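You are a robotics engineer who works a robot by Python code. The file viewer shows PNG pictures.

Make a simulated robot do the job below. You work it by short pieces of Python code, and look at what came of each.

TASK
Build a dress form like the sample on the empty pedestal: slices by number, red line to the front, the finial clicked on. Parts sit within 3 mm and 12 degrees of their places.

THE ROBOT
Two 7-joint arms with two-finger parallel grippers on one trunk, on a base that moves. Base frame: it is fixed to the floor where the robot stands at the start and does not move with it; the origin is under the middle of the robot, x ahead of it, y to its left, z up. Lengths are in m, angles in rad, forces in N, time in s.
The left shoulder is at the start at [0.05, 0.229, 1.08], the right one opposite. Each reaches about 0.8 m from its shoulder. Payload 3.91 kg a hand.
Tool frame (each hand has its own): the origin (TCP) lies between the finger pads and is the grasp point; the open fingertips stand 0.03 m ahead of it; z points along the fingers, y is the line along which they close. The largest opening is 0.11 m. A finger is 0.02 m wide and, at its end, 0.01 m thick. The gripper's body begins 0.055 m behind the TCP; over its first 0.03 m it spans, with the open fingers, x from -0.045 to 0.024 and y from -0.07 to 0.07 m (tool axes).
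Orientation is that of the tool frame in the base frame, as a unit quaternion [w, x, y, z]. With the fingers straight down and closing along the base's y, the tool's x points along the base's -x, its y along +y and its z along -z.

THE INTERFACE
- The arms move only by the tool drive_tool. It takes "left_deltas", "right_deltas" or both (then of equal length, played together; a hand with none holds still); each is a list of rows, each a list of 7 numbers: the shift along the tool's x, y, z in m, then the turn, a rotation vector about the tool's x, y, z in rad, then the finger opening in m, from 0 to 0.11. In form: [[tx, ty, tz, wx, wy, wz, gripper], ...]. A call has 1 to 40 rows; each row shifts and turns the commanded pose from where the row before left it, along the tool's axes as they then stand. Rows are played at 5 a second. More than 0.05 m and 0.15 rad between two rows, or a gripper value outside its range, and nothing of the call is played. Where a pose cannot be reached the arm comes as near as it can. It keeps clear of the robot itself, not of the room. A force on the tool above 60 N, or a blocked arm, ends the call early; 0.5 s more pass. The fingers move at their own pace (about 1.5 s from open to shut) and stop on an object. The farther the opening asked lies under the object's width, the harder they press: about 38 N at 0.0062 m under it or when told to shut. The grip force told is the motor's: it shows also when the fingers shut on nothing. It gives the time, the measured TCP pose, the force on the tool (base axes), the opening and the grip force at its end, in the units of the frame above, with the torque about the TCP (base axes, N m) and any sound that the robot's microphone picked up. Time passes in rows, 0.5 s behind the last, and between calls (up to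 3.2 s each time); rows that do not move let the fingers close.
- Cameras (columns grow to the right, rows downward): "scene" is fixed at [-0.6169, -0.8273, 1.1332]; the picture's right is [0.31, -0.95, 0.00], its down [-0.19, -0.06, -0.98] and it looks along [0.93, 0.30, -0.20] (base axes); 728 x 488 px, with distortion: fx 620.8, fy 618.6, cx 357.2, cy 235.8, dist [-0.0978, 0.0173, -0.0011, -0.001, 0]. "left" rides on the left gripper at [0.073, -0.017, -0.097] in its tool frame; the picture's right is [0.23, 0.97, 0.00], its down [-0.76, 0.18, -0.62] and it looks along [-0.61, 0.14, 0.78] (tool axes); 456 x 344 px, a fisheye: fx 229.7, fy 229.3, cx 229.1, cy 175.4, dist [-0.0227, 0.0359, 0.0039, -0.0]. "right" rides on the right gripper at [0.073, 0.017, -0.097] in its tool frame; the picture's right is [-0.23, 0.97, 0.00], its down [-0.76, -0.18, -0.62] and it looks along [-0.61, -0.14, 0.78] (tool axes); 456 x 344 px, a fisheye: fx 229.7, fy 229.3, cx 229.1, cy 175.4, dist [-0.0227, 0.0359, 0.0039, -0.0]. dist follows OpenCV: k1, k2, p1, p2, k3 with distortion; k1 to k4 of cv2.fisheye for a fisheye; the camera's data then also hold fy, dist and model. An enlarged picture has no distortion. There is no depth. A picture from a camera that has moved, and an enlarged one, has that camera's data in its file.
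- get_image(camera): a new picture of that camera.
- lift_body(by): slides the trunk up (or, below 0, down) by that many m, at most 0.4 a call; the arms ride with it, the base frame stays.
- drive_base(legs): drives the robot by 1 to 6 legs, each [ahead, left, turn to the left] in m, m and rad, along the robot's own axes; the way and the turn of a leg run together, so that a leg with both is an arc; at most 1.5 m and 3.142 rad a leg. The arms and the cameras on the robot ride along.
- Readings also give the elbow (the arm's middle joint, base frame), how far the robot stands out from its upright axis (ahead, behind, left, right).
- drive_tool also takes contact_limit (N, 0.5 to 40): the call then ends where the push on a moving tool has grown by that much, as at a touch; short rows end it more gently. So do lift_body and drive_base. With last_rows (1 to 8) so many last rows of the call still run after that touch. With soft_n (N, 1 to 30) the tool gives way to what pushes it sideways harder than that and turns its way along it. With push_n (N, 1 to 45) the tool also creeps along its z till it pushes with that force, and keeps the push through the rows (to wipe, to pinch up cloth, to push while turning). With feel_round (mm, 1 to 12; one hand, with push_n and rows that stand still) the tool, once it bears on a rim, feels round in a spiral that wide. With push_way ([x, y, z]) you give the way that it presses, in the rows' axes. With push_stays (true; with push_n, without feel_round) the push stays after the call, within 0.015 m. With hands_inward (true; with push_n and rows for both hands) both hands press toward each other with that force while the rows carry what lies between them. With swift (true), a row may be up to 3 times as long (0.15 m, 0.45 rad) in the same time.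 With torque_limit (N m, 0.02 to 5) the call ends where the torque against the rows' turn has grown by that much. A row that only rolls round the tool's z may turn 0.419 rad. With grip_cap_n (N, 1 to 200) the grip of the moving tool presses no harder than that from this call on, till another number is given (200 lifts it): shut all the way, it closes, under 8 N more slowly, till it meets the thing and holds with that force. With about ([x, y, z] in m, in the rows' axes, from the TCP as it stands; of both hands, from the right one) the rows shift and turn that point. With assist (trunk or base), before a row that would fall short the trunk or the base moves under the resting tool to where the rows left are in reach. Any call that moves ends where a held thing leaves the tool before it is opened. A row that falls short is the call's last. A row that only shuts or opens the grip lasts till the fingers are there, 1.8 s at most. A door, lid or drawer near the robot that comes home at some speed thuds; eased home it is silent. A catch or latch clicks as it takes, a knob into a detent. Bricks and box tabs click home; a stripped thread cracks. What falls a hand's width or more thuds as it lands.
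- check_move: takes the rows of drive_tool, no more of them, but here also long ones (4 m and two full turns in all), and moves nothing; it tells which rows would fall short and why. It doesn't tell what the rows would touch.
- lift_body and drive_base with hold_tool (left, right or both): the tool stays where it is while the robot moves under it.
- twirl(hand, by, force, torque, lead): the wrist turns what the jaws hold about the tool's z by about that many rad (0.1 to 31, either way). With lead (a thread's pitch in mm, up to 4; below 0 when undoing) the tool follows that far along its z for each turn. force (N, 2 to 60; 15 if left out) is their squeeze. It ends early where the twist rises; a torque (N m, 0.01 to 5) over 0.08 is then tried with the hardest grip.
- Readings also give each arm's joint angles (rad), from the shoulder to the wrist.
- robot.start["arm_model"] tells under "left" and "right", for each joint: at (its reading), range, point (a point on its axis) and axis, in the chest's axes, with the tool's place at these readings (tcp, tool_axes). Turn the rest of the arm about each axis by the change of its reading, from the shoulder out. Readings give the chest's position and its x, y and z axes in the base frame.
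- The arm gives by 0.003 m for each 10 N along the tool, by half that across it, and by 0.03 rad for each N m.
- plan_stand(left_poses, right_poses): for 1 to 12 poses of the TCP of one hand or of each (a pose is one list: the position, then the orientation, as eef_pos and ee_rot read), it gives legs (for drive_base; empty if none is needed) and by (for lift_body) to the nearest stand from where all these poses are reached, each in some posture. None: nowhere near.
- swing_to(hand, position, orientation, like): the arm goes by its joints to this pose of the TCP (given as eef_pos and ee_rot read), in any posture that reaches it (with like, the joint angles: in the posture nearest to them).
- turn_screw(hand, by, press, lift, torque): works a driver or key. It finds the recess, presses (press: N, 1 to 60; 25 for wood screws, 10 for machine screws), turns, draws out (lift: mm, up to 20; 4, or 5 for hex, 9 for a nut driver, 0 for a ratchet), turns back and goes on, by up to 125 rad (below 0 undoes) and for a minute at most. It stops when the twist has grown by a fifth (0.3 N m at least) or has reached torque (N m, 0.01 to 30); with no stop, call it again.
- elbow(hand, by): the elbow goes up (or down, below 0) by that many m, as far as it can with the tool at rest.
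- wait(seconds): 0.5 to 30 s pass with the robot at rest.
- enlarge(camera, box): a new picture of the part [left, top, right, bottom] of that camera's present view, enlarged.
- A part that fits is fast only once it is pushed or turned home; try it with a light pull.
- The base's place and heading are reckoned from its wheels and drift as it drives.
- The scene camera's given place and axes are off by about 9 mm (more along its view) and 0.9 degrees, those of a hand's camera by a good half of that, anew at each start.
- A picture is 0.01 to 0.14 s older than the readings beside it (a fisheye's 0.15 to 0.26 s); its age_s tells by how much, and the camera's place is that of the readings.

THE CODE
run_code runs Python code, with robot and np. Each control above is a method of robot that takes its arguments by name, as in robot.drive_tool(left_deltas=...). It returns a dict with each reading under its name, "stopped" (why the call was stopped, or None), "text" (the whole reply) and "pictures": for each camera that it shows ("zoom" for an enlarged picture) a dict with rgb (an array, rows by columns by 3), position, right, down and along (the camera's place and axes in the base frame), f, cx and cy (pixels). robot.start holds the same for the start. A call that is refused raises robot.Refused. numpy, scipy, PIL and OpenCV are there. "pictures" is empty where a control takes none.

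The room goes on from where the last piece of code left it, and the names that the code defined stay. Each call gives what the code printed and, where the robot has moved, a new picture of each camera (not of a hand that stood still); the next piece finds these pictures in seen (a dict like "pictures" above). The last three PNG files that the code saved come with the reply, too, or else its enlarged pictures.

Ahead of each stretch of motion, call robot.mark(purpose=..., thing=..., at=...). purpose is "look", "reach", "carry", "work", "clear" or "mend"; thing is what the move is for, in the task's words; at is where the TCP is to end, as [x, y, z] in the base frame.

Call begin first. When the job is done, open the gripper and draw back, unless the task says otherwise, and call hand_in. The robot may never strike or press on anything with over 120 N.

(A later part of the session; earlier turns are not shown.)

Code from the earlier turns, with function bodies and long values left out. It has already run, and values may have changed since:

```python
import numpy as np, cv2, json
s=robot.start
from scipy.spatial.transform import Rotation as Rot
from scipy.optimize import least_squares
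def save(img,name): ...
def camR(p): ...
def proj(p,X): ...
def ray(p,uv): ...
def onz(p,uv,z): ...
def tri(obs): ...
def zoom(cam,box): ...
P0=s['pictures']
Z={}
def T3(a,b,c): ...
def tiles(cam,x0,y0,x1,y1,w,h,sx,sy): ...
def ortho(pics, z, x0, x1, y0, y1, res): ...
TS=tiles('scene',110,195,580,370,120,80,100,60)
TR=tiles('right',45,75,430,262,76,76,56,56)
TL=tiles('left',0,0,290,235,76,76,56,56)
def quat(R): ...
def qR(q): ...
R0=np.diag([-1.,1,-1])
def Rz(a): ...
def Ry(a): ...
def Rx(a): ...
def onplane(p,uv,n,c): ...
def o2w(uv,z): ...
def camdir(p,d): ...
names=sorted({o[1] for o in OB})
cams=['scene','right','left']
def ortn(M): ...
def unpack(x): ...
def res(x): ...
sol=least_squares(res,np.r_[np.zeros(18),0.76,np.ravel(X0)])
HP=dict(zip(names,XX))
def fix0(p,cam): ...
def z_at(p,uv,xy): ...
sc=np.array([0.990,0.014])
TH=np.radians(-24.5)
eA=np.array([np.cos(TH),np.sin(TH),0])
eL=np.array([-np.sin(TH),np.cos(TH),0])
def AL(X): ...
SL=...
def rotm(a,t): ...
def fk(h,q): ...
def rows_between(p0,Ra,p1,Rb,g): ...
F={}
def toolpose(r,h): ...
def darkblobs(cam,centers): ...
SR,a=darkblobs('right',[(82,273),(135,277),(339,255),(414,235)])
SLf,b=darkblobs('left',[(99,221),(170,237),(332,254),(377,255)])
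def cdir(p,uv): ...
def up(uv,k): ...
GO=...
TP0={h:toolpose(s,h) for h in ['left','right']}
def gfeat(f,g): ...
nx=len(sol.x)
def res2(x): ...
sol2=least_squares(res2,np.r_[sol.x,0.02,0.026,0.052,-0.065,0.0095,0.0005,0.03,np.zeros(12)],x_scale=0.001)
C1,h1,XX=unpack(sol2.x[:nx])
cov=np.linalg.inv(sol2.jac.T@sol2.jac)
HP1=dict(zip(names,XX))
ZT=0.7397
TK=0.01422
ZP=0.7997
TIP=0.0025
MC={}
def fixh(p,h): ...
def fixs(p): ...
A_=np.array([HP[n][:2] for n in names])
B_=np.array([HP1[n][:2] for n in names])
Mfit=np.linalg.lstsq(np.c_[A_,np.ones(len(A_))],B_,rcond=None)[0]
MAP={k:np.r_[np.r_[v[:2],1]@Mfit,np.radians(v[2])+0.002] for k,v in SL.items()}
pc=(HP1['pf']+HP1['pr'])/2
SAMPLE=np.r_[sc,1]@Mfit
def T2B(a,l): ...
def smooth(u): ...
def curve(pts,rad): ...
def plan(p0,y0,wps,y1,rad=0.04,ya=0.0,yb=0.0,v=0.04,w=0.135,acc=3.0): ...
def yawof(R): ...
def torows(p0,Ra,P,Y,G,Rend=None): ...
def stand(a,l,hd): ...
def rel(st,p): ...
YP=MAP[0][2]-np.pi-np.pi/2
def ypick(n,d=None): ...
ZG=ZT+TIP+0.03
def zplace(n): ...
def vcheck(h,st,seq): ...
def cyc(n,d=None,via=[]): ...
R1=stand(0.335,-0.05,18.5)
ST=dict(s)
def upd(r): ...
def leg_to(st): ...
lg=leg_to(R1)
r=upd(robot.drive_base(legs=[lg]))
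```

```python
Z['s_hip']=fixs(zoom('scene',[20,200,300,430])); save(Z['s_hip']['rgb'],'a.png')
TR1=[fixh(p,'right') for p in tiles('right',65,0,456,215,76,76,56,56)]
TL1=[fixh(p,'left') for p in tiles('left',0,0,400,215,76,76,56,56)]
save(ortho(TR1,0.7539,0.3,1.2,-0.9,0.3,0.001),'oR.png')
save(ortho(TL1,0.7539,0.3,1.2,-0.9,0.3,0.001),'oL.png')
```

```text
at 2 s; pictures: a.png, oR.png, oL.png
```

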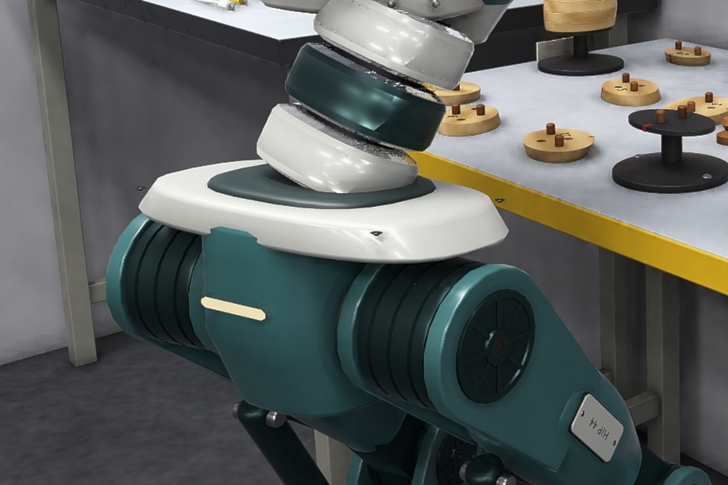

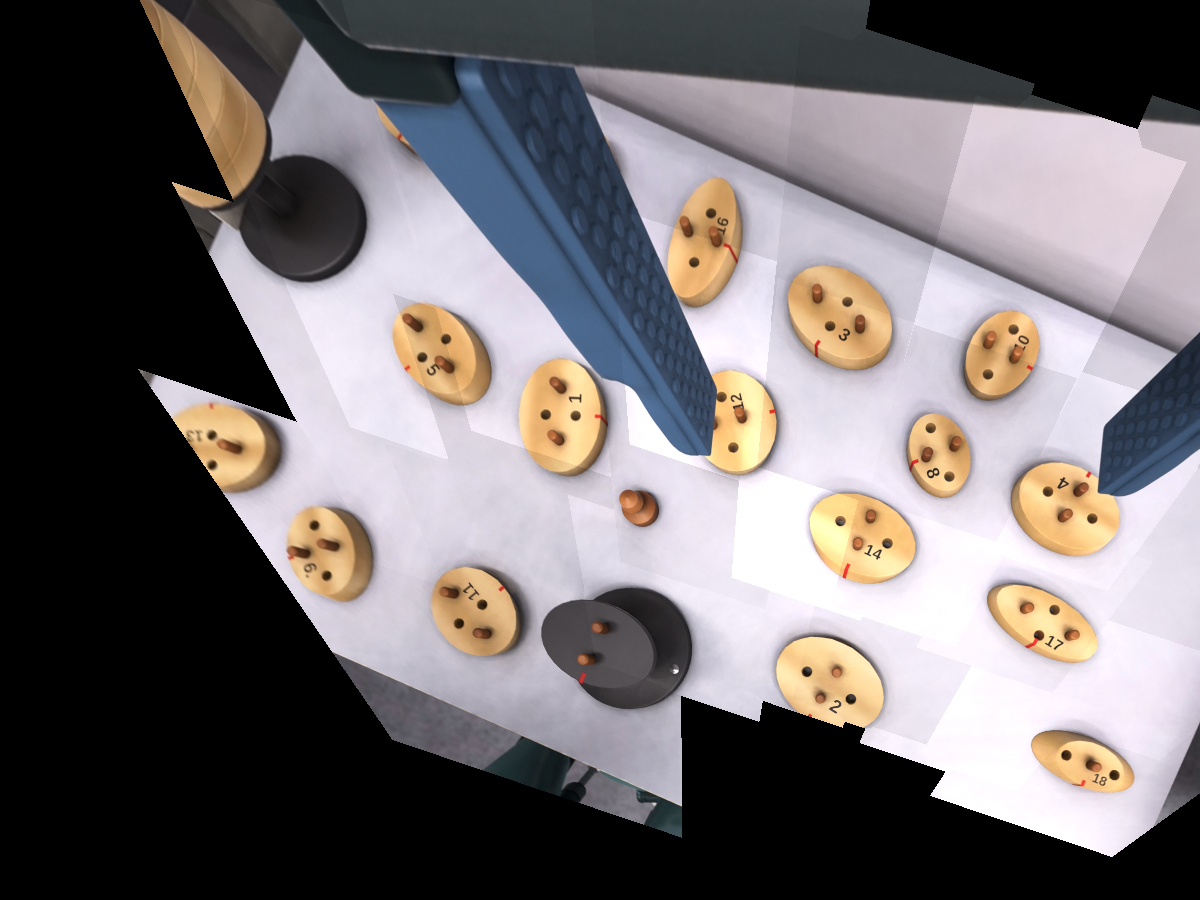

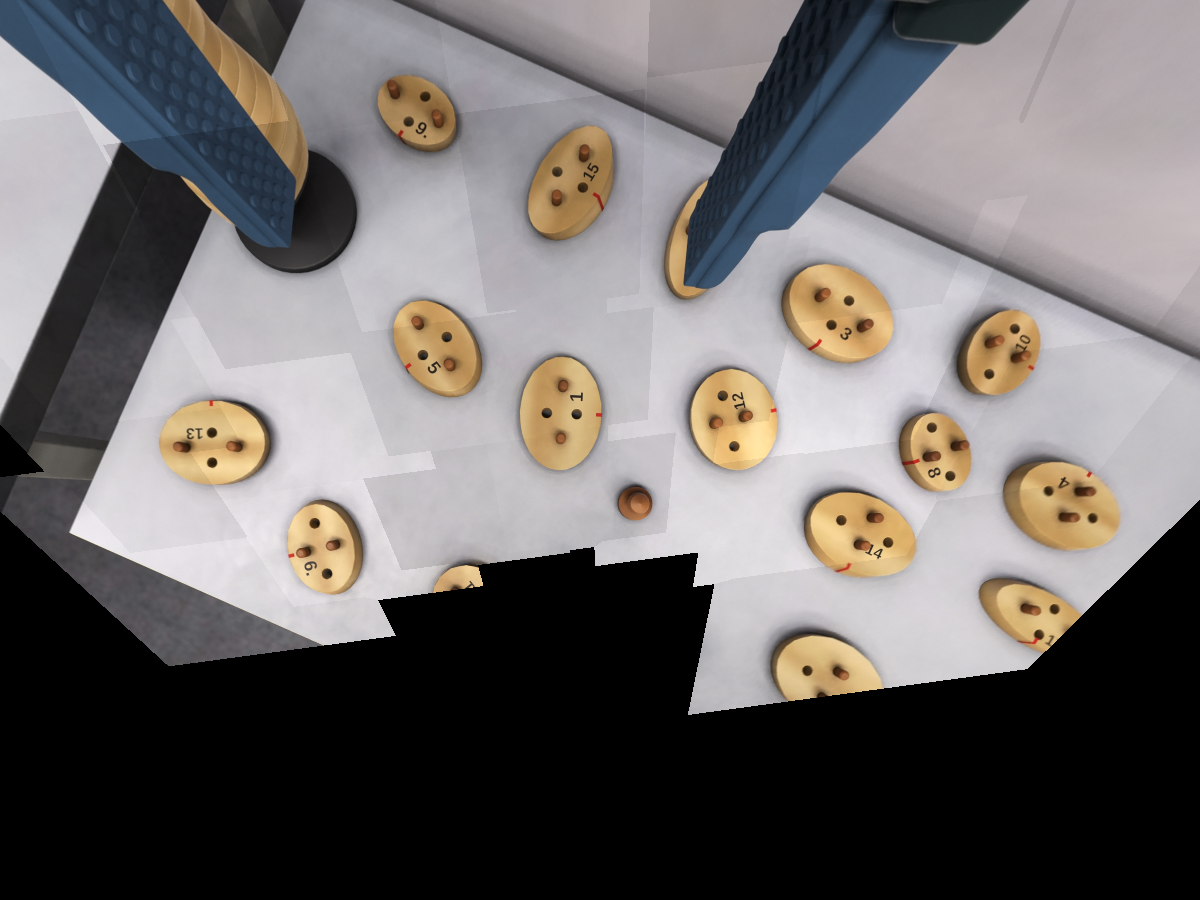

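```python
from scipy.ndimage import map_coordinates, gaussian_filter1d, gaussian_filter
GEO=dict(sf=0.015,sm=0.026,rp=0.0052,rh=0.0054,ph=0.0115,ch=0.0015)
ANG=np.linspace(0,2*np.pi,48,endpoint=False); CIR=np.c_[np.cos(ANG),np.sin(ANG),0*ANG]
def feats(n,g=GEO):
    # slice frame: x to the front, z up, origin in the top face
    a=[(g['sf'],0),(-g['sf'],0)]; b=[(0,g['sm']),(0,-g['sm'])]
    if n==0: pegs,holes=a,[]
    elif n==18: pegs,holes=[(0,0)],b
    elif n==19: pegs,holes=[(0,0)],[]
    elif n%2: pegs,holes=b,a
    else: pegs,holes=a,b
    out=[]
    for c in pegs:
        c=np.r_[c,0]; out.append(('p',np.vstack([c+CIR*g['rp'],c+CIR*g['rp']+[0,0,g['ph']-g['ch']],c+CIR*(g['rp']-g['ch'])+[0,0,g['ph']]])))
    for c in holes: out.append(('h',np.r_[c,0]+CIR*g['rh']))
    return out
def place(x,X): # x: x,y,yaw,z,rx,ry
    R=Rz(x[2])@Rot.from_rotvec([x[4],x[5],0]).as_matrix(); return X@R.T+[x[0],x[1],x[3]]
def bestpic(pics,X):
    bb=None;bs=0
    for p in pics:
        uv=proj(p,X); h,w=p['rgb'].shape[:2]; m=min(uv.min(),w-1-uv[:,0].max(),h-1-uv[:,1].max())
        if m>3 and min(m,25)*p['f']>bs: bs=min(m,25)*p['f']; bb=p
    return bb
def pxmm(p,X): return p['f']*0.001/((X-p['position'])@p['along'])
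def hullpts(uv,K=40):
    H=cv2.convexHull(uv.astype(np.float32))[:,0].astype(float); H=np.vstack([H,H[:1]])
    d=np.r_[0,np.cumsum(np.linalg.norm(np.diff(H,axis=0),axis=1))]; t=(np.arange(K)+0.5)*d[-1]/K
    i=np.searchsorted(d,t)-1; e=H[i+1]-H[i]; L=np.linalg.norm(e,axis=1)[:,None]; e=e/L
    P=H[i]+e*(t-d[i])[:,None]; nn=np.c_[e[:,1],-e[:,0]]; nn*=np.sign(((P-uv.mean(0))*nn).sum(1))[:,None]
    return P,nn,H[:-1]
def chan(p,kind):
    key='_'+kind
    if key not in p:
        im=p['rgb'].astype(np.float32); R,G,B=im[...,0],im[...,1],im[...,2]
        if kind=='dark': c=G
        elif kind=='red': c=-(R-G)*2
        elif kind=='wood': c=-(R-B)
        elif kind=='blue': c=((B-R)>12).astype(np.float32)*((B-R)/(B+R+1)>0.12)
        p[key]=gaussian_filter(c,0.8)
    return p[key]
def edges(p,P,nn,rng,kind,thr=18):
    t=np.arange(-rng-3,rng+3.01,0.5); Q=P[:,None]+nn[:,None]*t[None,:,None]
    V=map_coordinates(chan(p,kind),[Q[...,1],Q[...,0]],order=1,mode='nearest')
    Bl=map_coordinates(chan(p,'blue'),[Q[...,1],Q[...,0]],order=1,mode='nearest').max(1)
    D=gaussian_filter1d(V,2,axis=1,order=1); W=D*np.exp(-0.5*(t/(rng*1.2))**2); W[:,:6]=0;W[:,-6:]=0
    j=W.argmax(1); ii=np.arange(len(P)); j=np.clip(j,6,len(t)-7)
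    a,b,c=D[ii,j-1],D[ii,j],D[ii,j+1]; off=np.clip(0.5*(a-c)/np.minimum(a-2*b+c,-1e-6),-1,1)
    h,w=p['rgb'].shape[:2]
    ok=(V[ii,j+6]-V[ii,j-6]>thr)&(Bl<0.4)&(b>=a)&(b>=c)&(P[:,0]>4)&(P[:,1]>4)&(P[:,0]<w-5)&(P[:,1]<h-5)
    return P+nn*(t[j]+off*0.5)[:,None],ok
def coarse(pics,n,x,rng=0.014):
    # shift search on a top view
    res_=0.0004; half=0.06
    im=ortho(pics,x[3],x[0]-half,x[0]+half,x[1]-half,x[1]+half,res_).astype(np.float32)
    R,G,B=im[...,0],im[...,1],im[...,2]
    if n==0: sc_=np.clip((R-G)/(R+G+10)/0.2,0,1)
    else:
        wood=(R-B)/(R+B+1)>0.15; g0=np.percentile(G[wood],70) if wood.sum()>50 else 200
        sc_=np.clip((0.8-G/g0)/0.25,0,1)*(R>=B-4)*(R+G+B>0)
    cam=bestpic(pics,np.array([[x[0],x[1],x[3]]])) or pics[0]; c=cam['position']
    best=(-1e9,)
    for dy in np.radians([-6,-3,0,3,6]):
        xx=x.copy(); xx[2]+=dy; M=np.zeros(sc_.shape,np.uint8)
        for k,X in feats(n):
            Xw=place(xx,X); Xp=c+(Xw-c)*((x[3]-c[2])/(Xw[:,2]-c[2]))[:,None]
            uv=np.c_[(x[1]+half-Xp[:,1])/res_,(x[0]+half-Xp[:,0])/res_]
            cv2.fillConvexPoly(M,cv2.convexHull(np.round(uv).astype(np.int32)),1)
        ring=cv2.dilate(M,np.ones((11,11)))-M; K=M/M.sum()-ring/ring.sum(); m=int(rng/res_)
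        cc=cv2.matchTemplate(np.pad(sc_,m),K.astype(np.float32),cv2.TM_CCORR)
        i,j=np.unravel_index(cc.argmax(),cc.shape)
        if cc[i,j]>best[0]: best=(cc[i,j],dy,i-m,j-m)
    xx=x.copy(); xx[2]+=best[1]; xx[0]-=best[2]*res_; xx[1]-=best[3]*res_
    return xx,best[0]
def fit(views,n,x0,free=(0,1,2),gfree=(),docoarse=True,prior=None,draw=None,rngs=(2.0,1.2,0.7,0.5),crng=0.014):
    x=np.r_[x0,np.zeros(6-len(x0))].astype(float); g=dict(GEO); free=list(free); cs=None
    if docoarse: x,cs=coarse(views[0],n,x,crng)
    xp=x.copy()
    for rg in rngs:
        obs=[]
        for pics in views:
            FS=[(k,place(x,X)) for k,X in feats(n,g)]
            for fi,(k,X) in enumerate(FS):
                p=bestpic(pics,X)
                if p is None: continue
                P,nn,H=hullpts(proj(p,X)); sc_=pxmm(p,X.mean(0))
                E,ok=edges(p,P,nn,max(rg*sc_,1.5),'red' if n==0 else 'dark')
                for fj,(k2,X2) in enumerate(FS):
                    if fj!=fi and k2=='p':
                        H2=cv2.convexHull(proj(p,X2).astype(np.float32))
                        ok&=np.array([cv2.pointPolygonTest(H2,(float(a),float(b)),True)<-1.0*sc_ for a,b in P])
                if ok.sum()>4: obs.append((p,fi,E[ok],nn[ok],sc_))
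        if not obs: return None
        def rs(v):
            xx=x.copy(); xx[free]=v[:len(free)]; gg=dict(g); gg.update(zip(gfree,v[len(free):])); FS=feats(n,gg)
            r=[((E*nn).sum(1)-(proj(p,place(xx,FS[fi][1]))@nn.T).max(0))/sc_ for p,fi,E,nn,sc_ in obs]
            if prior: r.append([(xx[i]-xp[i])/sd*0.3 for i,sd in prior.items()])
            return np.concatenate(r)
        so=least_squares(rs,np.r_[x[free],[g[k] for k in gfree]],loss='cauchy',f_scale=0.2 if rg<1 else 0.4,x_scale=[0.001 if i in(0,1,3) else 0.03 for i in free]+[0.001]*len(gfree))
        x[free]=so.x[:len(free)]; g.update(zip(gfree,so.x[len(free):]))
    out=dict(x=x,g=g,n=len(so.fun),mad=float(np.median(np.abs(so.fun))),cs=cs,obs=obs)
    if draw:
        p=obs[0][0]; k_=2; im=cv2.resize(p['rgb'],None,fx=k_,fy=k_,interpolation=cv2.INTER_CUBIC)
        for k,X in feats(n,g):
            H=cv2.convexHull((proj(p,place(x,X))*k_+0.5).astype(np.float32)); cv2.polylines(im,[np.round(H*16).astype(np.int32)],True,(0,255,0),1,cv2.LINE_AA,4)
        for q,fi,E,nn,_ in obs:
            if q is p:
                for e in E: cv2.circle(im,tuple(int(round(a*k_+0.5)) for a in e),1,(0,0,255),-1)
        save(im,draw)
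    return out
ZS=ZT+TK
FR={};FL={}
for n in range(0,19):
    z=ZP if n==0 else ZS; line=str(n)
    for nm,T,D in [('R',TR1,FR),('L',TL1,FL)]:
        x0=np.r_[MAP[n]+[0.006,0,0],z]
        if bestpic(T,x0[[0,1,3]][None]) is None: continue
        try: f=fit([T],n,x0)
        except Exception as e: f=None
        if f and f['n']>50:
            D[n]=f['x']; line+=f"  {nm} d=({(f['x'][0]-MAP[n][0])*1e3:.1f},{(f['x'][1]-MAP[n][1])*1e3:.1f},{np.degrees(f['x'][2]-MAP[n][2]):.1f}) n={f['n']} mad={f['mad']:.2f} cs={f['cs']:.2f}"
    print(line)
```

```text
0
1  R d=(7.6,0.6,1.7) n=76 mad=0.07 cs=0.78  L d=(9.1,-0.4,1.5) n=87 mad=0.07 cs=0.72
2  R d=(9.2,-0.6,0.9) n=75 mad=0.04 cs=0.73
3  R d=(9.4,1.8,-0.1) n=88 mad=0.10 cs=0.77  L d=(10.5,0.3,-0.6) n=72 mad=0.09 cs=0.72
4  R d=(10.9,0.3,1.2) n=67 mad=0.11 cs=0.77  L d=(11.1,-0.6,-0.6) n=87 mad=0.22 cs=0.76
5  R d=(6.3,1.3,0.6) n=86 mad=0.05 cs=0.74  L d=(8.4,0.2,1.0) n=89 mad=0.13 cs=0.76
6  R d=(5.8,-0.4,0.1) n=87 mad=0.08 cs=0.76  L d=(7.3,-1.0,0.4) n=96 mad=0.16 cs=0.75
7
8  R d=(10.0,0.5,0.3) n=58 mad=0.05 cs=0.73  L d=(11.0,-0.3,0.4) n=75 mad=0.07 cs=0.76
9  L d=(10.8,0.3,-0.2) n=80 mad=0.06 cs=0.71
10  R d=(10.7,1.3,-0.4) n=82 mad=0.06 cs=0.67  L d=(11.2,-0.1,-0.5) n=89 mad=0.05 cs=0.69
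11  R d=(6.1,-0.7,-2.1) n=69 mad=0.08 cs=0.70
12  R d=(8.7,1.1,1.0) n=55 mad=0.08 cs=0.54  L d=(9.8,-0.3,0.8) n=86 mad=0.12 cs=0.73
13  L d=(7.3,-0.5,0.5) n=90 mad=0.07 cs=0.73
14  R d=(9.4,-0.2,0.5) n=73 mad=0.10 cs=0.76  L d=(10.3,-0.9,0.7) n=69 mad=0.13 cs=0.73
15  L d=(10.4,0.7,-1.6) n=101 mad=0.12 cs=0.80
16  R d=(9.7,2.3,1.5) n=83 mad=0.06 cs=0.74
17  R d=(10.4,-0.0,-0.3) n=56 mad=0.13 cs=0.77  L d=(10.5,0.1,-2.8) n=58 mad=0.11 cs=0.49
18  R d=(10.7,-1.1,2.1) n=57 mad=0.14 cs=0.74
at 2 s; pictures: none, as the robot has not moved
```

```python
def rigid(A,B):
    a,b=A.mean(0),B.mean(0); H=(A-a).T@(B-b); th=np.arctan2(H[0,1]-H[1,0],H[0,0]+H[1,1]); R=Rz(th)[:2,:2]; return th,b-R@a
MAPW={k:v.copy() for k,v in MAP.items()}; SAMPLEW=SAMPLE.copy()
NEW={n:np.mean([D[n][:3] for D in (FR,FL) if n in D],0) for n in range(1,19) if n in FR or n in FL}
NEW[17]=FR[17][:3]; NEW[4]=FR[4][:3]
th_,t_=rigid(np.array([MAP[n][:2] for n in NEW]),np.array([NEW[n][:2] for n in NEW])); print(np.degrees(th_),t_)
W2O=[th_,t_]
def w2o(m): return np.r_[Rz(W2O[0])[:2,:2]@m[:2]+W2O[1],m[2]+W2O[0]]
def o2w_(m): return np.r_[Rz(-W2O[0])[:2,:2]@(m[:2]-W2O[1]),m[2]-W2O[0]]
for n in NEW: MAPW[n]=o2w_(NEW[n])
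MAP={n:w2o(v) for n,v in MAPW.items()}
TR0=[fixh(p,'right') for p in TR]; TL0=[fixh(p,'left') for p in TL]; TS0=[fixs(p) for p in TS]
SIL=[]
def sect(a,b,c,z): return np.c_[c+b*np.cos(ANG),a*np.sin(ANG),np.full(48,z)]
for T,M in [(TR0,MAPW),(TL0,MAPW),(TR1,MAP),(TL1,MAP)]:
    cpos=T[0]['position']
    for n in range(1,19):
        m=M[n]; half=0.085; rs_=0.0004
        im=ortho(T,ZS,m[0]-half,m[0]+half,m[1]-half,m[1]+half,rs_).astype(np.float32)
        R,G,B=im[...,0],im[...,1],im[...,2]; wood=((R-B)>35).astype(np.uint8); bad=((B-R>15)&((B-R)/(B+R+1)>0.12))|(R+G+B<1)|((R<110)&(R-B<8))
        wood=cv2.morphologyEx(wood,cv2.MORPH_CLOSE,np.ones((5,5)))
        nl,lab=cv2.connectedComponents(wood); c=int(half/rs_); l=np.bincount(lab[c-40:c+40,c-40:c+40].ravel(),minlength=2)[1:].argmax()+1
        if (lab==l).sum()<15000: continue
        cn=max(cv2.findContours((lab==l).astype(np.uint8),cv2.RETR_EXTERNAL,cv2.CHAIN_APPROX_NONE)[0],key=len)[:,0]
        badd=cv2.dilate(bad.astype(np.uint8),np.ones((9,9)))
        if badd[cn[:,1],cn[:,0]].mean()>0.02: continue
        P=np.c_[m[0]+half-cn[:,1]*rs_,m[1]+half-cn[:,0]*rs_]; N=CIR[:,:2]
        SIL.append((n,m,cpos,(P@N.T).max(0)))
def rs(v):
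    v=v.reshape(19,3); r=[]
    for n,m,c,sup in SIL:
        X=place(np.r_[m,ZS,0,0],np.vstack([sect(*v[n],0),sect(*v[n-1],-TK)])); Xp=c+(X-c)*((ZS-c[2])/(X[:,2]-c[2]))[:,None]
        r.append(((Xp[:,:2]@CIR[:,:2].T).max(0)-sup)*1e3)
    r.append(np.diff(v,2,axis=0).ravel()*30)
    return np.concatenate(r)
so=least_squares(rs,np.tile([0.05,0.038,0],19),loss='soft_l1',x_scale=0.001); SEC=so.x.reshape(19,3)
print(np.median(np.abs(so.fun)))
for n in range(19): print(n,np.round(SEC[n]*1e3,1),'front',round((SEC[n,2]+SEC[n,1])*1e3,1),'back',round((SEC[n,2]-SEC[n,1])*1e3,1),sum(1 for q in SIL if q[0]==n))
x0=np.r_[MAP[0],ZP]
pp=[fixh(zoom('right',[325,0,401,60]),'right')]
f=fit([pp],0,x0,draw='a.png',docoarse=False); print(f['x'],x0,f['n'],f['mad'])
```

```text
0.23227622073642895 [ 0.00764713 -0.00289212]
0.2901729736021763
0 [52.6 37.5 -0.7] front 36.8 back -38.2 0
1 [58.2 41.1 -1.7] front 39.4 back -42.8 1
2 [56.7 41.7 -2.3] front 39.4 back -44.0 0
3 [57.2 41.9 -1.4] front 40.4 back -43.3 2
4 [52.3 38.5 -2.2] front 36.2 back -40.7 0
5 [49.2 36.1 -0.9] front 35.2 back -37.0 1
6 [47.  33.8  0.1] front 33.9 back -33.7 1
7 [40.5 29.6  0.5] front 30.1 back -29.0 0
8 [40.  29.5  0.8] front 30.3 back -28.7 2
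9 [46.5 35.1  0.2] front 35.3 back -34.9 0
10 [48.  37.2  1. ] front 38.2 back -36.3 0
11 [45.9 37.5  3.6] front 41.1 back -33.9 0
12 [51.9 43.1  5.4] front 48.6 back -37.7 1
13 [52.9 43.9  3.3] front 47.2 back -40.7 0
14 [55.9 38.1  3.5] front 41.6 back -34.6 2
15 [52.8 37.4  0.8] front 38.2 back -36.5 0
16 [54.2 33.9 -1.4] front 32.5 back -35.3 0
17 [56.7 26.2 -1.6] front 24.6 back -27.8 0
18 [35.9 28.   5.6] front 33.5 back -22.4 1
[ 0.55289649 -0.32451024  2.72298221  0.7997      0.          0.        ] [ 0.55363546 -0.32454884  2.72076024  0.7997    ] 31 0.06741842949494437
at 2 s; pictures: a.png
```

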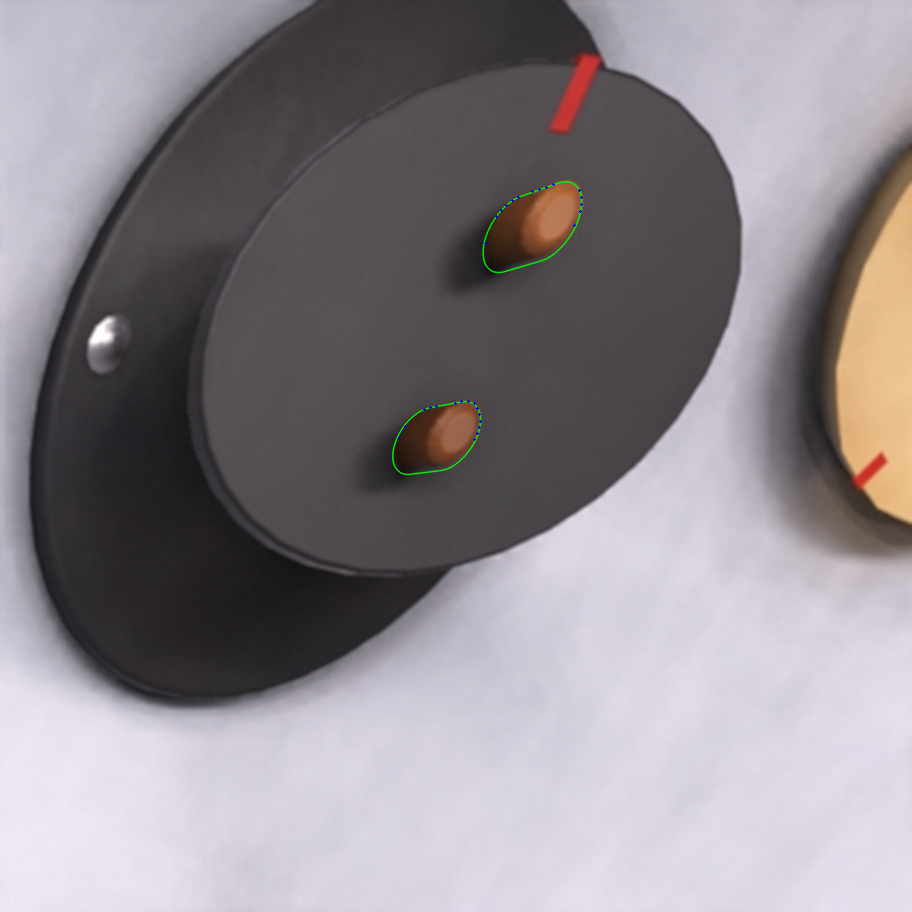

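```python
gs=[]
for T,D,ns in [(TR1,FR,[2,3,4,5,14,17,10]),(TL1,FL,[1,5,15,12,6,13,3])]:
    for n in ns:
        f=fit([T],n,D[n],docoarse=False,gfree=('rp','rh','ph','sf','sm'),rngs=(2.5,2,1.5,1.0),draw='a.png' if n==14 else None)
        gs.append([f['g'][k] for k in ('rp','rh','ph','sf','sm')]); print(n,f['n'],round(f['mad'],2),np.round(np.array(gs[-1])*1e3,2))
print(np.median(gs,0))
SIL=[]
for T,M in [(TR0,MAPW),(TL0,MAPW),(TR1,MAP),(TL1,MAP)]:
    cpos=T[0]['position']
    for n in range(1,19):
        m=M[n]; half=0.085; rs_=0.0004
        im=ortho(T,ZS,m[0]-half,m[0]+half,m[1]-half,m[1]+half,rs_).astype(np.float32)
        R,G,B=im[...,0],im[...,1],im[...,2]; wood=((R-B)>35).astype(np.uint8); bad=((B-R>15)&((B-R)/(B+R+1)>0.15))|(R+G+B<1)|((G>R+3)&(R<120))
        wood=cv2.morphologyEx(wood,cv2.MORPH_CLOSE,np.ones((5,5)))
        nl,lab=cv2.connectedComponents(wood); c=int(half/rs_); l=np.bincount(lab[c-40:c+40,c-40:c+40].ravel(),minlength=2)[1:].argmax()+1
        if (lab==l).sum()<12000: continue
        cn=max(cv2.findContours((lab==l).astype(np.uint8),cv2.RETR_EXTERNAL,cv2.CHAIN_APPROX_NONE)[0],key=len)[:,0]
        badd=cv2.dilate(bad.astype(np.uint8),np.ones((9,9)))
        if badd[cn[:,1],cn[:,0]].mean()>0.02: continue
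        P=np.c_[m[0]+half-cn[:,1]*rs_,m[1]+half-cn[:,0]*rs_]; N=CIR[:,:2]
        SIL.append((n,m,cpos,(P@N.T).max(0)))
so=least_squares(rs,np.tile([0.05,0.038,0],19),loss='cauchy',x_scale=0.001); SEC=so.x.reshape(19,3)
print(np.median(np.abs(so.fun)))
for n in range(19): print(n,np.round(SEC[n]*1e3,1),'front',round((SEC[n,2]+SEC[n,1])*1e3,1),'back',round((SEC[n,2]-SEC[n,1])*1e3,1),sum(1 for q in SIL if q[0]==n))
```

```text
2 144 0.06 [ 5.12  5.2   8.51 15.11 25.96]
3 154 0.06 [ 4.91  5.1  12.1  14.93 25.9 ]
4 144 0.05 [ 4.86  5.12 12.05 14.95 25.95]
5 136 0.05 [ 4.83  4.89 12.14 14.99 25.82]
14 154 0.04 [ 4.96  5.18 11.94 14.93 26.  ]
17 150 0.06 [ 4.9   5.15 12.   14.93 25.95]
10 138 0.04 [ 5.01  5.1  11.97 14.94 25.79]
1 151 0.04 [ 4.99  5.2  12.48 14.97 25.88]
5 132 0.05 [ 4.94  5.19 12.15 14.99 26.02]
15 147 0.04 [ 4.93  5.17 12.08 15.   25.96]
12 131 0.04 [ 4.89  5.18 12.4  14.86 25.94]
6 148 0.05 [ 4.91  5.24 11.75 14.99 25.98]
13 154 0.07 [ 4.91  5.07 12.03 14.96 26.02]
3 145 0.07 [ 4.9   5.08 12.06 15.   25.84]
[0.00491058 0.00516308 0.01205372 0.01496144 0.02594777]
0.591210625841776
0 [53.2 37.4 -0.3] front 37.0 back -37.7 0
1 [56.6 41.  -1.3] front 39.8 back -42.3 3
2 [56.9 41.8 -2.7] front 39.2 back -44.5 1
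3 [57.  40.7 -2.2] front 38.5 back -42.9 4
4 [53.1 38.  -1.1] front 36.9 back -39.1 1
5 [49.5 35.4  0.6] front 35.9 back -34.8 4
6 [44.4 33.2 -0.3] front 32.9 back -33.5 3
7 [40.5 29.5 -0.2] front 29.3 back -29.7 1
8 [39.9 28.4 -0.5] front 27.9 back -29.0 4
9 [41.1 29.8  1. ] front 30.8 back -28.8 1
10 [44.6 34.   2. ] front 35.9 back -32.0 4
11 [46.8 38.8  5.3] front 44.0 back -33.5 2
12 [51.  42.5  6.8] front 49.3 back -35.6 3
13 [52.5 42.1  4.9] front 47.0 back -37.2 2
14 [55.8 37.9  2.7] front 40.6 back -35.2 4
15 [59.7 33.  -0.1] front 32.9 back -33.0 1
16 [62.2 28.8 -0.7] front 28.0 back -29.5 0
17 [56.9 25.6 -1.1] front 24.5 back -26.6 1
18 [33.6 23.4  1.1] front 24.5 back -22.3 2
at 2 s; pictures: a.png
```

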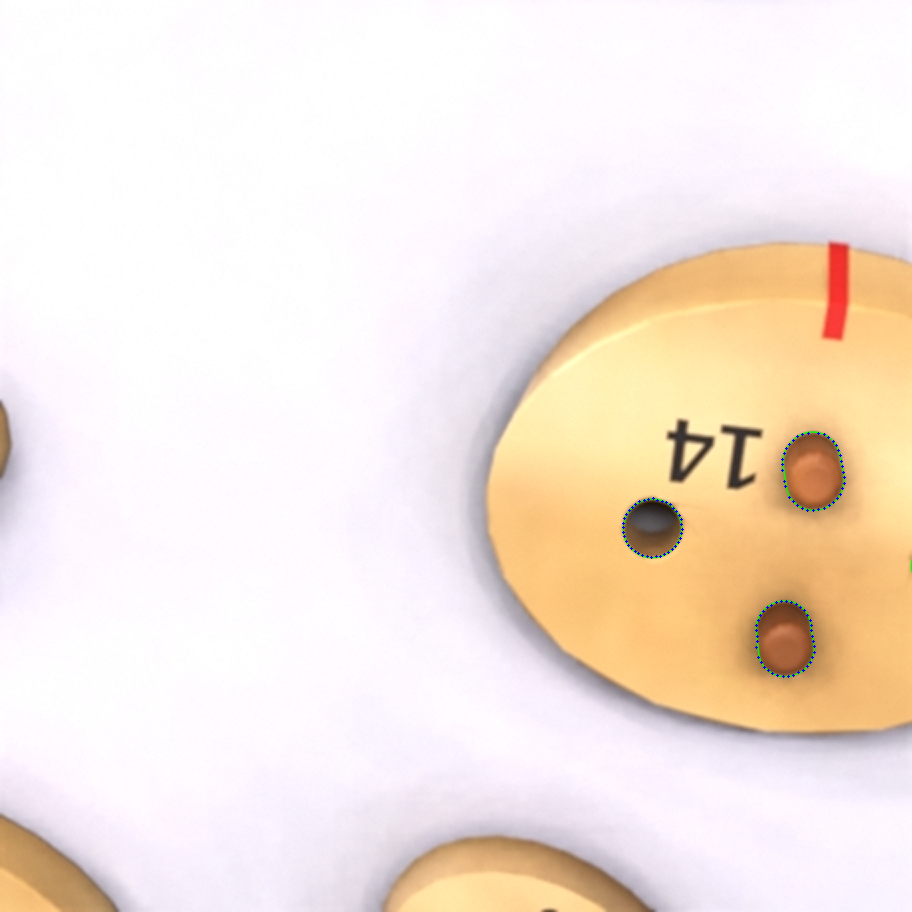

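```python
GEO.update(rp=0.00493,rh=0.00517,ph=0.012); PH=0.012; ZP=0.7993
for rr in (s,r):
    for h in ('left','right'):
        t,R=toolpose(rr,h); p=rr['pictures'][h]; print(h,np.round(R.T@(p['position']-t)*1e3,2),np.round(camR(p)@R,4).ravel())
for T,D in [(TR1,FR),(TL1,FL)]:
    for n in list(D):
        f=fit([T],n,D[n],docoarse=False,rngs=(2.5,1.5,1.0)); D[n]=f['x']
NEW={n:np.mean([D[n][:3] for D in (FR,FL) if n in D],0) for n in range(1,19) if n in FR or n in FL}
NEW[17]=FR[17][:3]
for n in NEW: MAPW[n]=o2w_(NEW[n])
MAP={n:w2o(v) for n,v in MAPW.items()}
f=fit([pp],0,np.r_[MAP[0],ZP],docoarse=False,rngs=(2.5,1.5,1.0)); print(f['x'],MAP[0],f['n'],f['mad'])
def fb(n): return max(SEC[k,2]+SEC[k,1] for k in (n-1,n)),min(SEC[k,2]-SEC[k,1] for k in (n-1,n))
def width(n): a,b=fb(n); return a-b
def gopen(n): return float(min(0.11,width(n)+0.02))
def gpos(n,x):
    a,b=fb(n); return x[:2]+(a+b)/2*np.array([np.cos(x[2]),np.sin(x[2])])
def near(a,b): return b+(a-b+np.pi)%(2*np.pi)-np.pi
YAW={'left':yawof(toolpose(ST,'left')[1]),'right':yawof(toolpose(ST,'right')[1])}
GRIP={'left':0.11,'right':0.11}
def brief(r,h):
    t,R=toolpose(r,h); e=Rot.from_matrix((Rz(yawof(R))@R0).T@R).as_rotvec()
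    print(h,'stopped',r['stopped'],'| pos',np.round(t,4),'yaw',round(np.degrees(YAW[h]),2),'tilt',np.round(e[:2],4),'F',r[h+'_ft_force'],'T',r[h+'_wrist_torque'],'grip',r[h+'_grip_width'],r[h+'_finger_force'])
    print('   q',r[h+'_joint angles'],'elbow',r[h+'_elbow'],'chest z',r['chest position'][2],'t',r['t'])
    known=('t:','left_','right_','trunk travel','robot x','stands out','chest ')
    for l in r['text'].split('\n'):
        if not l.startswith(known): print('   >>',l)
def mkrows(h,wps,y1,g1=None,gs=0.0,Rend=None,**kw):
    p0,Ra=toolpose(ST,h); y0=near(yawof(Ra),YAW[h])
    P,Y,S=plan(p0,y0,wps,y1,**kw)
    G=[GRIP[h] if (g1 is None or a<gs) else g1 for a in S]
    if g1 is not None: G[-1]=g1
    return torows(p0,Ra,P,Y,G,Rend),P,Y
def play(h,rows,y1=None,check=True,**kw):
    if check:
        c=robot.check_move(**{h+'_deltas':rows})['text']
        if 'every row is in reach' not in c: print('NOT PLAYED:',c); return None
    r=upd(robot.drive_tool(**{h+'_deltas':rows},**kw))
    YAW[h]=near(yawof(toolpose(r,h)[1]),YAW[h] if y1 is None else y1); GRIP[h]=rows[-1][6]; brief(r,h); return r
def mark(pu,th,at): robot.mark(purpose=pu,thing=th,at=[round(float(a),4) for a in at])
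def look(h,n,x,margin=14,minbox=76):
    t,R=toolpose(ST,h); p0=P0[h]; t0,Rr0=TP0[h]
    cam=dict(p0); M=R@Rr0.T; cam['position']=t+M@(p0['position']-t0); cam['right'],cam['down'],cam['along']=camR(p0)@M.T; cam=fixh(cam,h)
    x=np.r_[x,np.zeros(6-len(x))]; X=place(x,np.vstack([X for k,X in feats(n)])); uv=proj(cam,X)
    lo=uv.min(0)-margin; hi=uv.max(0)+margin; c=(lo+hi)/2; w=np.maximum(hi-lo,minbox); lo=np.maximum(c-w/2,0); hi=np.minimum(c+w/2,[456,344])
    return [fixh(zoom(h,[lo[0],lo[1],hi[0],hi[1]]),h)]
def rep(f,ref=None,tag=''):
    x=f['x']; d='' if ref is None else f" d=({(x[0]-ref[0])*1e3:.2f},{(x[1]-ref[1])*1e3:.2f},{np.degrees(x[2]-ref[2]):.2f}deg)"
    print(tag,np.round(x[:2],4),'yaw',round(np.degrees(x[2]),2),'z',round(x[3],4),'tilt',np.round(x[4:],4),'n',f['n'],'mad',round(f['mad'],3),d)
YP=MAP[0][2]-1.5*np.pi
n=1; h='left'; y=ypick(1); g=gpos(1,MAP[1]); print(np.degrees([YP,y,YAW[h]]))
rows,P,Y=mkrows(h,[np.r_[g,ZG+0.12],np.r_[g,ZG+0.04]],y,yb=0.03); print(len(rows))
mark('reach','slice 1',np.r_[g,ZG])
r=play(h,rows,y)
v1=look(h,1,np.r_[MAP[1],ZS]); f=fit([v1],1,np.r_[MAP[1],ZS],free=(0,1,2,3),draw='a.png'); rep(f,MAP[1])
```

```text
left [ 73.1 -16.8 -96.2] [ 2.282e-01  9.736e-01  5.000e-04 -7.623e-01  1.791e-01 -6.220e-01
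 -6.057e-01  1.416e-01  7.830e-01]
right [ 73.7   18.   -97.42] [-2.296e-01  9.733e-01  8.000e-04 -7.602e-01 -1.789e-01 -6.246e-01
 -6.079e-01 -1.441e-01  7.809e-01]
Traceback (most recent call last):
  File "code23", line 5, in <module>
    t,R=toolpose(rr,h); p=rr['pictures'][h]; print(h,np.round(R.T@(p['position']-t)*1e3,2),np.round(camR(p)@R,4).ravel())
                          ~~~~~~~~~~~~~~^^^
KeyError: 'left'
at 2 s; pictures: none, as the robot has not moved
```

```python
for h in ('left','right'):
    t,R=toolpose(ST,h); p=robot.get_image(camera=h)['pictures'][h]; print(h,np.round(R.T@(p['position']-t)*1e3,2),np.round(camR(p)@R,4).ravel())
for T,D in [(TR1,FR),(TL1,FL)]:
    for n in list(D):
        f=fit([T],n,D[n],docoarse=False,rngs=(2.5,1.5,1.0)); D[n]=f['x']
NEW={n:np.mean([D[n][:3] for D in (FR,FL) if n in D],0) for n in range(1,19) if n in FR or n in FL}
NEW[17]=FR[17][:3]
for n in NEW: MAPW[n]=o2w_(NEW[n])
MAP={n:w2o(v) for n,v in MAPW.items()}
f=fit([pp],0,np.r_[MAP[0],ZP],docoarse=False,rngs=(2.5,1.5,1.0)); print(f['x'],MAP[0],f['n'],f['mad'])
def fb(n): return max(SEC[k,2]+SEC[k,1] for k in (n-1,n)),min(SEC[k,2]-SEC[k,1] for k in (n-1,n))
def width(n): a,b=fb(n); return a-b
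def gopen(n): return float(min(0.11,width(n)+0.02))
def gpos(n,x):
    a,b=fb(n); return x[:2]+(a+b)/2*np.array([np.cos(x[2]),np.sin(x[2])])
def near(a,b): return b+(a-b+np.pi)%(2*np.pi)-np.pi
YAW={'left':yawof(toolpose(ST,'left')[1]),'right':yawof(toolpose(ST,'right')[1])}
GRIP={'left':0.11,'right':0.11}
def brief(r,h):
    t,R=toolpose(r,h); e=Rot.from_matrix((Rz(yawof(R))@R0).T@R).as_rotvec()
    print(h,'stopped',r['stopped'],'| pos',np.round(t,4),'yaw',round(np.degrees(YAW[h]),2),'tilt',np.round(e[:2],4),'F',r[h+'_ft_force'],'T',r[h+'_wrist_torque'],'grip',r[h+'_grip_width'],r[h+'_finger_force'])
    print('   q',r[h+'_joint angles'],'elbow',r[h+'_elbow'],'chest z',r['chest position'][2],'t',r['t'])
    known=('t:','left_','right_','trunk travel','robot x','stands out','chest ')
    for l in r['text'].split('\n'):
        if not l.startswith(known): print('   >>',l)
def mkrows(h,wps,y1,g1=None,gs=0.0,Rend=None,**kw):
    p0,Ra=toolpose(ST,h); y0=near(yawof(Ra),YAW[h])
    P,Y,S=plan(p0,y0,wps,y1,**kw)
    G=[GRIP[h] if (g1 is None or a<gs) else g1 for a in S]
    if g1 is not None: G[-1]=g1
    return torows(p0,Ra,P,Y,G,Rend),P,Y
def play(h,rows,y1=None,check=True,**kw):
    if check:
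        c=robot.check_move(**{h+'_deltas':rows})['text']
        if 'every row is in reach' not in c: raise RuntimeError('NOT PLAYED: '+c)
    r=upd(robot.drive_tool(**{h+'_deltas':rows},**kw))
    YAW[h]=near(yawof(toolpose(r,h)[1]),YAW[h] if y1 is None else y1); GRIP[h]=rows[-1][6]; brief(r,h); return r
def mark(pu,th,at): robot.mark(purpose=pu,thing=th,at=[round(float(a),4) for a in at])
def look(h,n,x,margin=14,minbox=76):
    t,R=toolpose(ST,h); p0=P0[h]; t0,Rr0=TP0[h]
    cam={k:v for k,v in p0.items()}; M=R@Rr0.T; cam['position']=t+M@(p0['position']-t0); cam['right'],cam['down'],cam['along']=camR(p0)@M.T; cam=fixh(cam,h)
    x=np.r_[x,np.zeros(6-len(x))]; X=place(x,np.vstack([X for k,X in feats(n)])); uv=proj(cam,X)
    lo=uv.min(0)-margin; hi=uv.max(0)+margin; c=(lo+hi)/2; w=np.maximum(hi-lo,minbox); lo=np.maximum(c-w/2,0); hi=np.minimum(c+w/2,[456,344])
    return [fixh(zoom(h,[lo[0],lo[1],hi[0],hi[1]]),h)]
def rep(f,ref=None,tag=''):
    x=f['x']; d='' if ref is None else f" d=({(x[0]-ref[0])*1e3:.2f},{(x[1]-ref[1])*1e3:.2f},{np.degrees(x[2]-ref[2]):.2f}deg)"
    print(tag,np.round(x[:2],4),'yaw',round(np.degrees(x[2]),2),'z',round(x[3],4),'tilt',np.round(x[4:],4),'n',f['n'],'mad',round(f['mad'],3),d)
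YP=MAP[0][2]-1.5*np.pi
n=1; h='left'; y=ypick(1); g=gpos(1,MAP[1]); print(np.degrees([YP,y,YAW[h]]))
rows,P,Y=mkrows(h,[np.r_[g,ZG+0.12],np.r_[g,ZG+0.04]],y,yb=0.03); print(len(rows))
mark('reach','slice 1',np.r_[g,ZG])
r=play(h,rows,y)
v1=look(h,1,np.r_[MAP[1],ZS]); f=fit([v1],1,np.r_[MAP[1],ZS],free=(0,1,2,3),draw='a.png'); rep(f,MAP[1])
```

```text
left [ 74.28 -18.57 -95.23] [ 0.2258  0.9742  0.0017 -0.7622  0.1778 -0.6225 -0.6067  0.1393  0.7826]
right [ 74.53  18.65 -97.5 ] [-2.247e-01  9.744e-01  8.000e-04 -7.617e-01 -1.752e-01 -6.239e-01
 -6.078e-01 -1.409e-01  7.816e-01]
[ 0.55261003 -0.3242932   2.72630739  0.7993      0.          0.        ] [ 0.55363546 -0.32454884  2.72076024] 57 0.10746111347989175
[-114.11192133   -2.37333797   -5.38722208]
11
left stopped None | pos [ 0.7837 -0.2604  0.8102] yaw -2.75 tilt [0.    0.002] F [-0.8, 0.0, -0.8] T [0.01, -0.02, -0.02] grip 0.1098 0.2
   q [1.47, 0.091, -1.682, 1.241, 1.515, -1.424, 1.211] elbow [0.6721, 0.0137, 1.0461] chest z 1.0798 t 5.0
   >> left joints allow a turn about the tool's z of: [4.189, -1.745]
 [ 0.7848 -0.2614] yaw -92.42 z 0.7542 tilt [0. 0.] n 133 mad 0.058  d=(-1.38,-0.58,-0.05deg)
at 5 s; pictures: scene, left, a.png
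```

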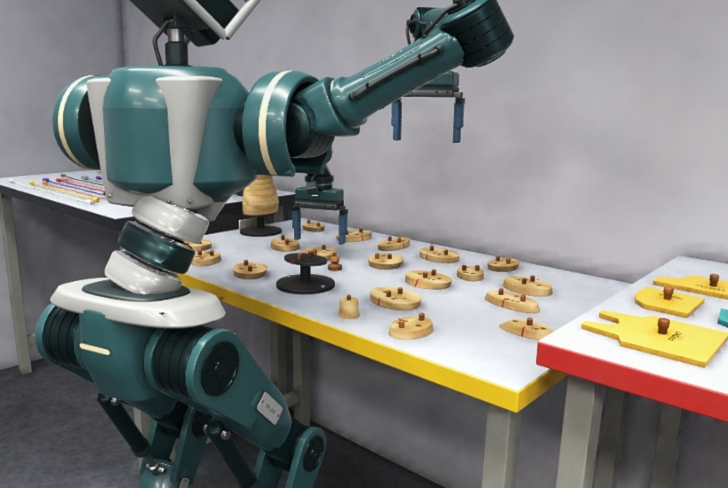

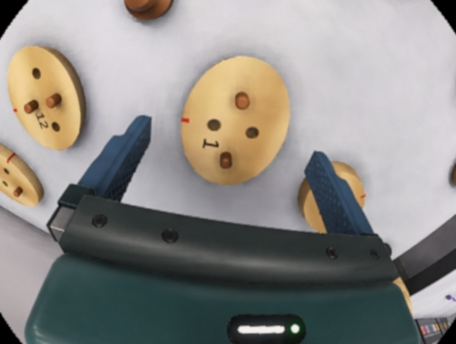

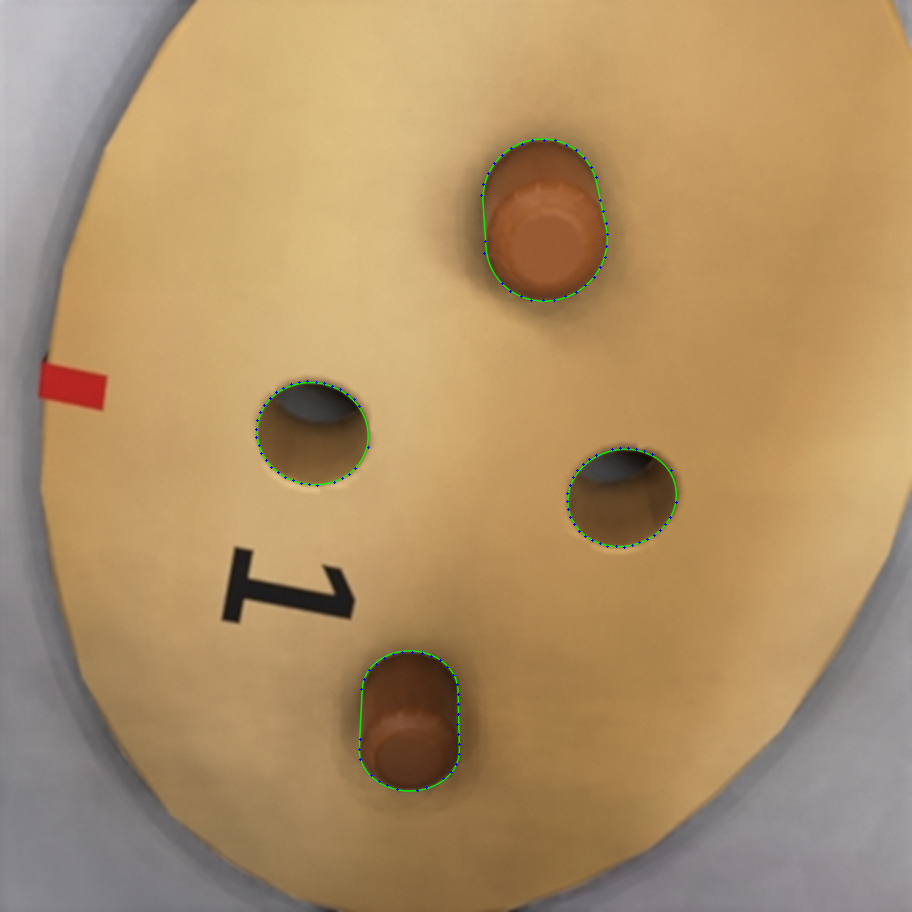

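```python
for h,T0,T1 in [('left',TL,TL1),('right',TR,TR1)]:
    a=fixh(T0[0],h); b=T1[0]
    print(h,a['position'][2],b['position'][2],np.round(camR(a)[:,2],5),np.round(camR(b)[:,2],5))
    for p,st in [(a,s['robot x, y, heading']),(b,[0.297,-0.1853,-0.097])]:
        print(np.round(Rz(-st[2])@(p['position']-[st[0],st[1],0]),4), np.degrees(np.arctan2(p['right'][1],p['right'][0])))
a,b=fixh(TL[0],'left'),fixh(TR[0],'right'); print(np.round(camR(a)@(b['position']-a['position']),5),np.round(Rot.from_matrix(camR(a)@camR(b).T).as_rotvec(),5))
a,b=TL1[0],TR1[0]; print(np.round(camR(a)@(b['position']-a['position']),5),np.round(Rot.from_matrix(camR(a)@camR(b).T).as_rotvec(),5))
p=robot.get_image(camera='right')['pictures']['right']; print(fixh(p,'right')['position'],TR1[0]['position'],ST['right_eef_pos'],ST['right_ee_rot'],ST['robot x, y, heading'],ST['chest position'])
for h in ('left','right'):
    t,R=toolpose(ST,h); p=robot.get_image(camera=h)['pictures'][h]; print(h,np.round(R.T@(p['position']-t)*1e3,2),np.round(camR(p)@R,4).ravel())
```

```text
left 1.2137335766194162 1.2137275385034174 [ 0.00219  0.62297 -0.78224] [ 0.003    0.62374 -0.78163]
[ 0.4045 -0.014   1.2137] 103.13693718018622
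[ 0.402  -0.0144  1.2137] 97.605839091394
right 1.1656838736920156 1.165300453673261 [-0.00445  0.6234  -0.78189] [-0.00597  0.62448 -0.78102]
[ 0.2621 -0.338   1.1657] 76.9566838789063
[ 0.2592 -0.3369  1.1653] 71.51055049019118
[-0.28368 -0.19522 -0.09484] [-2.0000e-05 -2.8986e-01  3.5329e-01]
[-0.28166 -0.19576 -0.09534] [-2.7000e-04 -2.9115e-01  3.5035e-01]
[ 0.52267761 -0.54603442  1.16540117] [ 0.5223757  -0.54573438  1.16530045] [0.5917, -0.5646, 1.077] [0.0, 0.05, 0.999, 0.0] [0.2975, -0.1856, -0.097] [0.2948, -0.186, 1.0798]
left [ 73.8  -18.36 -97.15] [ 2.296e-01  9.733e-01 -2.000e-04 -7.615e-01  1.795e-01 -6.227e-01
 -6.062e-01  1.432e-01  7.824e-01]
right [ 74.52  18.55 -97.5 ] [-2.248e-01  9.744e-01  7.000e-04 -7.615e-01 -1.752e-01 -6.240e-01
 -6.080e-01 -1.409e-01  7.814e-01]
at 5 s; pictures: none, as the robot has not moved
```

```python
TC={}
for j,h in enumerate(['right','left']):
    t,R=TP0[h]; dt=sol2.x[nx+7:].reshape(2,6)[j]; Rt=Rot.from_rotvec(dt[3:]).as_matrix()@R
    TC[h]=(Rt.T@(C1[h][0]-t-dt[:3]),C1[h][1]@Rt); print(h,np.round(TC[h][0]*1e3,2))
Rm=ortn(np.array([[0.2272,0.9738,0.0003],[-0.7616,0.1779,-0.6231],[-0.6070,0.1418,0.7820]]))
NM={'left':(np.array([0.0738,-0.0180,-0.0967]),Rm),'right':(np.array([0.0738,0.0180,-0.0967]),np.diag([-1,1,1])@Rm@np.diag([1,-1,1]))}
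LOG=[]; POSE={}
def fkpose(h,r):
    p,R,pts,_=fk(h,r[h+'_joint angles']); A=Rz(r['robot x, y, heading'][2]); c=np.array(r['chest position'])
    return A@p+c,A@R
def pose(h):
    key=(ST['t'],)
    if h in POSE and POSE[h][0]==key: return POSE[h][1]
    t,R=toolpose(ST,h); p=robot.get_image(camera=h)['pictures'][h]
    Rc=ortn(camR(p)).T@NM[h][1]; tc=p['position']-Rc@NM[h][0]
    Ra=ortn(R+Rc); ta=(t+tc)/2; tf,Rf=fkpose(h,ST)
    LOG.append(dict(h=h,t=ST['t'],tcp=(t,R),cam=(tc,Rc),campos=p['position'],fk=(tf,Rf),q=ST[h+'_joint angles'],chest=ST['chest position'],base=ST['robot x, y, heading'],rgb=p['rgb']))
    POSE[h]=(key,(ta,Ra)); return ta,Ra
def sethand(p,h):
    t,R=pose(h); q=dict(p); q['position']=t+R@TC[h][0]; q['right'],q['down'],q['along']=TC[h][1]@R.T; return q
def look(h,n,x,margin=14,minbox=76):
    cam=sethand(P0[h],h)
    x=np.r_[x,np.zeros(6-len(x))]; X=place(x,np.vstack([X for k,X in feats(n)])); uv=proj(cam,X)
    lo=uv.min(0)-margin; hi=uv.max(0)+margin; c=(lo+hi)/2; w=np.maximum(hi-lo,minbox); lo=np.maximum(c-w/2,0); hi=np.minimum(c+w/2,[456,344])
    return [sethand(zoom(h,[lo[0],lo[1],hi[0],hi[1]]),h)]
def mkrows(h,wps,y1,g1=None,gs=0.0,Rend=None,**kw):
    p0,Ra=pose(h); y0=near(yawof(Ra),YAW[h])
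    P,Y,S=plan(p0,y0,wps,y1,**kw)
    G=[GRIP[h] if (g1 is None or a<gs) else g1 for a in S]
    if g1 is not None: G[-1]=g1
    return torows(p0,Ra,P,Y,G,Rend),P,Y
def showlog(k=1):
    for e in LOG[-k:]:
        t,R=e['tcp']; print(e['h'],e['t'],'cam-tcp',np.round((e['cam'][0]-t)*1e3,1),np.round(Rot.from_matrix(e['cam'][1]@R.T).as_rotvec()*1e3,1),'fk-tcp',np.round((e['fk'][0]-t)*1e3,1),np.round(Rot.from_matrix(e['fk'][1]@R.T).as_rotvec()*1e3,1),e['chest'])
h='left'; n=1
v1=look(h,1,np.r_[MAP[1],ZS]); f=fit([v1],1,np.r_[MAP[1],ZS],free=(0,1,2,3)); rep(f,MAP[1]); showlog()
f6=fit([v1],1,f['x'],free=(0,1,2,3,4,5),docoarse=False); rep(f6,MAP[1])
x=f['x']; y=near(x[2]-1.5*np.pi,YAW[h]); g=gpos(1,x); zg=x[3]-TK+TIP+0.03
print(np.degrees(y),g,zg,pose(h)[0])
rows,P,Y=mkrows(h,[np.r_[g,zg+0.02],np.r_[g,zg]],y,rad=0.012,v=0.02); print(len(rows))
r=play(h,rows,y,contact_limit=5)
v2=look(h,1,x); f2=fit([v2],1,x,free=(0,1,2,3),draw='a.png'); rep(f2,x); print(pose(h)[0]); showlog()
```

```text
right [ 69.73  11.   -88.32]
left [  75.15  -21.18 -100.23]
 [ 0.7855 -0.2601] yaw -92.43 z 0.7533 tilt [0. 0.] n 127 mad 0.058  d=(-0.74,0.67,-0.05deg)
left 5.0 cam-tcp [-0.1 -0.2  0.4] [0.3 0.6 2.3] fk-tcp [ 1.7 -0.2  1.3] [-1.  -1.3  2.4] [0.2948, -0.186, 1.0798]
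 [ 0.7855 -0.2601] yaw -92.45 z 0.7533 tilt [ 0.0006 -0.0014] n 129 mad 0.056  d=(-0.74,0.67,-0.08deg)
-2.427471418221162 [ 0.78552418 -0.25884208] 0.7716091469654123 [ 0.78364724 -0.26047985  0.8104059 ]
5
left stopped None | pos [ 0.7865 -0.2602  0.7737] yaw -2.06 tilt [0.    0.002] F [0.8, -0.3, -0.5] T [0.0, -0.04, 0.03] grip 0.1098 0.0
   q [1.401, 0.073, -1.705, 1.183, 1.47, -1.372, 1.192] elbow [0.6705, 0.0107, 1.0212] chest z 1.0798 t 7.1
   >> left joints allow a turn about the tool's z of: [4.189, -1.745]
 [ 0.7866 -0.2608] yaw -92.23 z 0.7533 tilt [0. 0.] n 120 mad 0.056  d=(1.08,-0.65,0.19deg)
[ 0.78740574 -0.26012836  0.77327449]
left 7.1 cam-tcp [ 1.8  0.1 -0.9] [-1.3  1.1 -0.9] fk-tcp [ 1.6  0.2 -0.2] [-1.3  0.7 -0.2] [0.2948, -0.186, 1.0798]
at 7 s; pictures: scene, left, a.png
```

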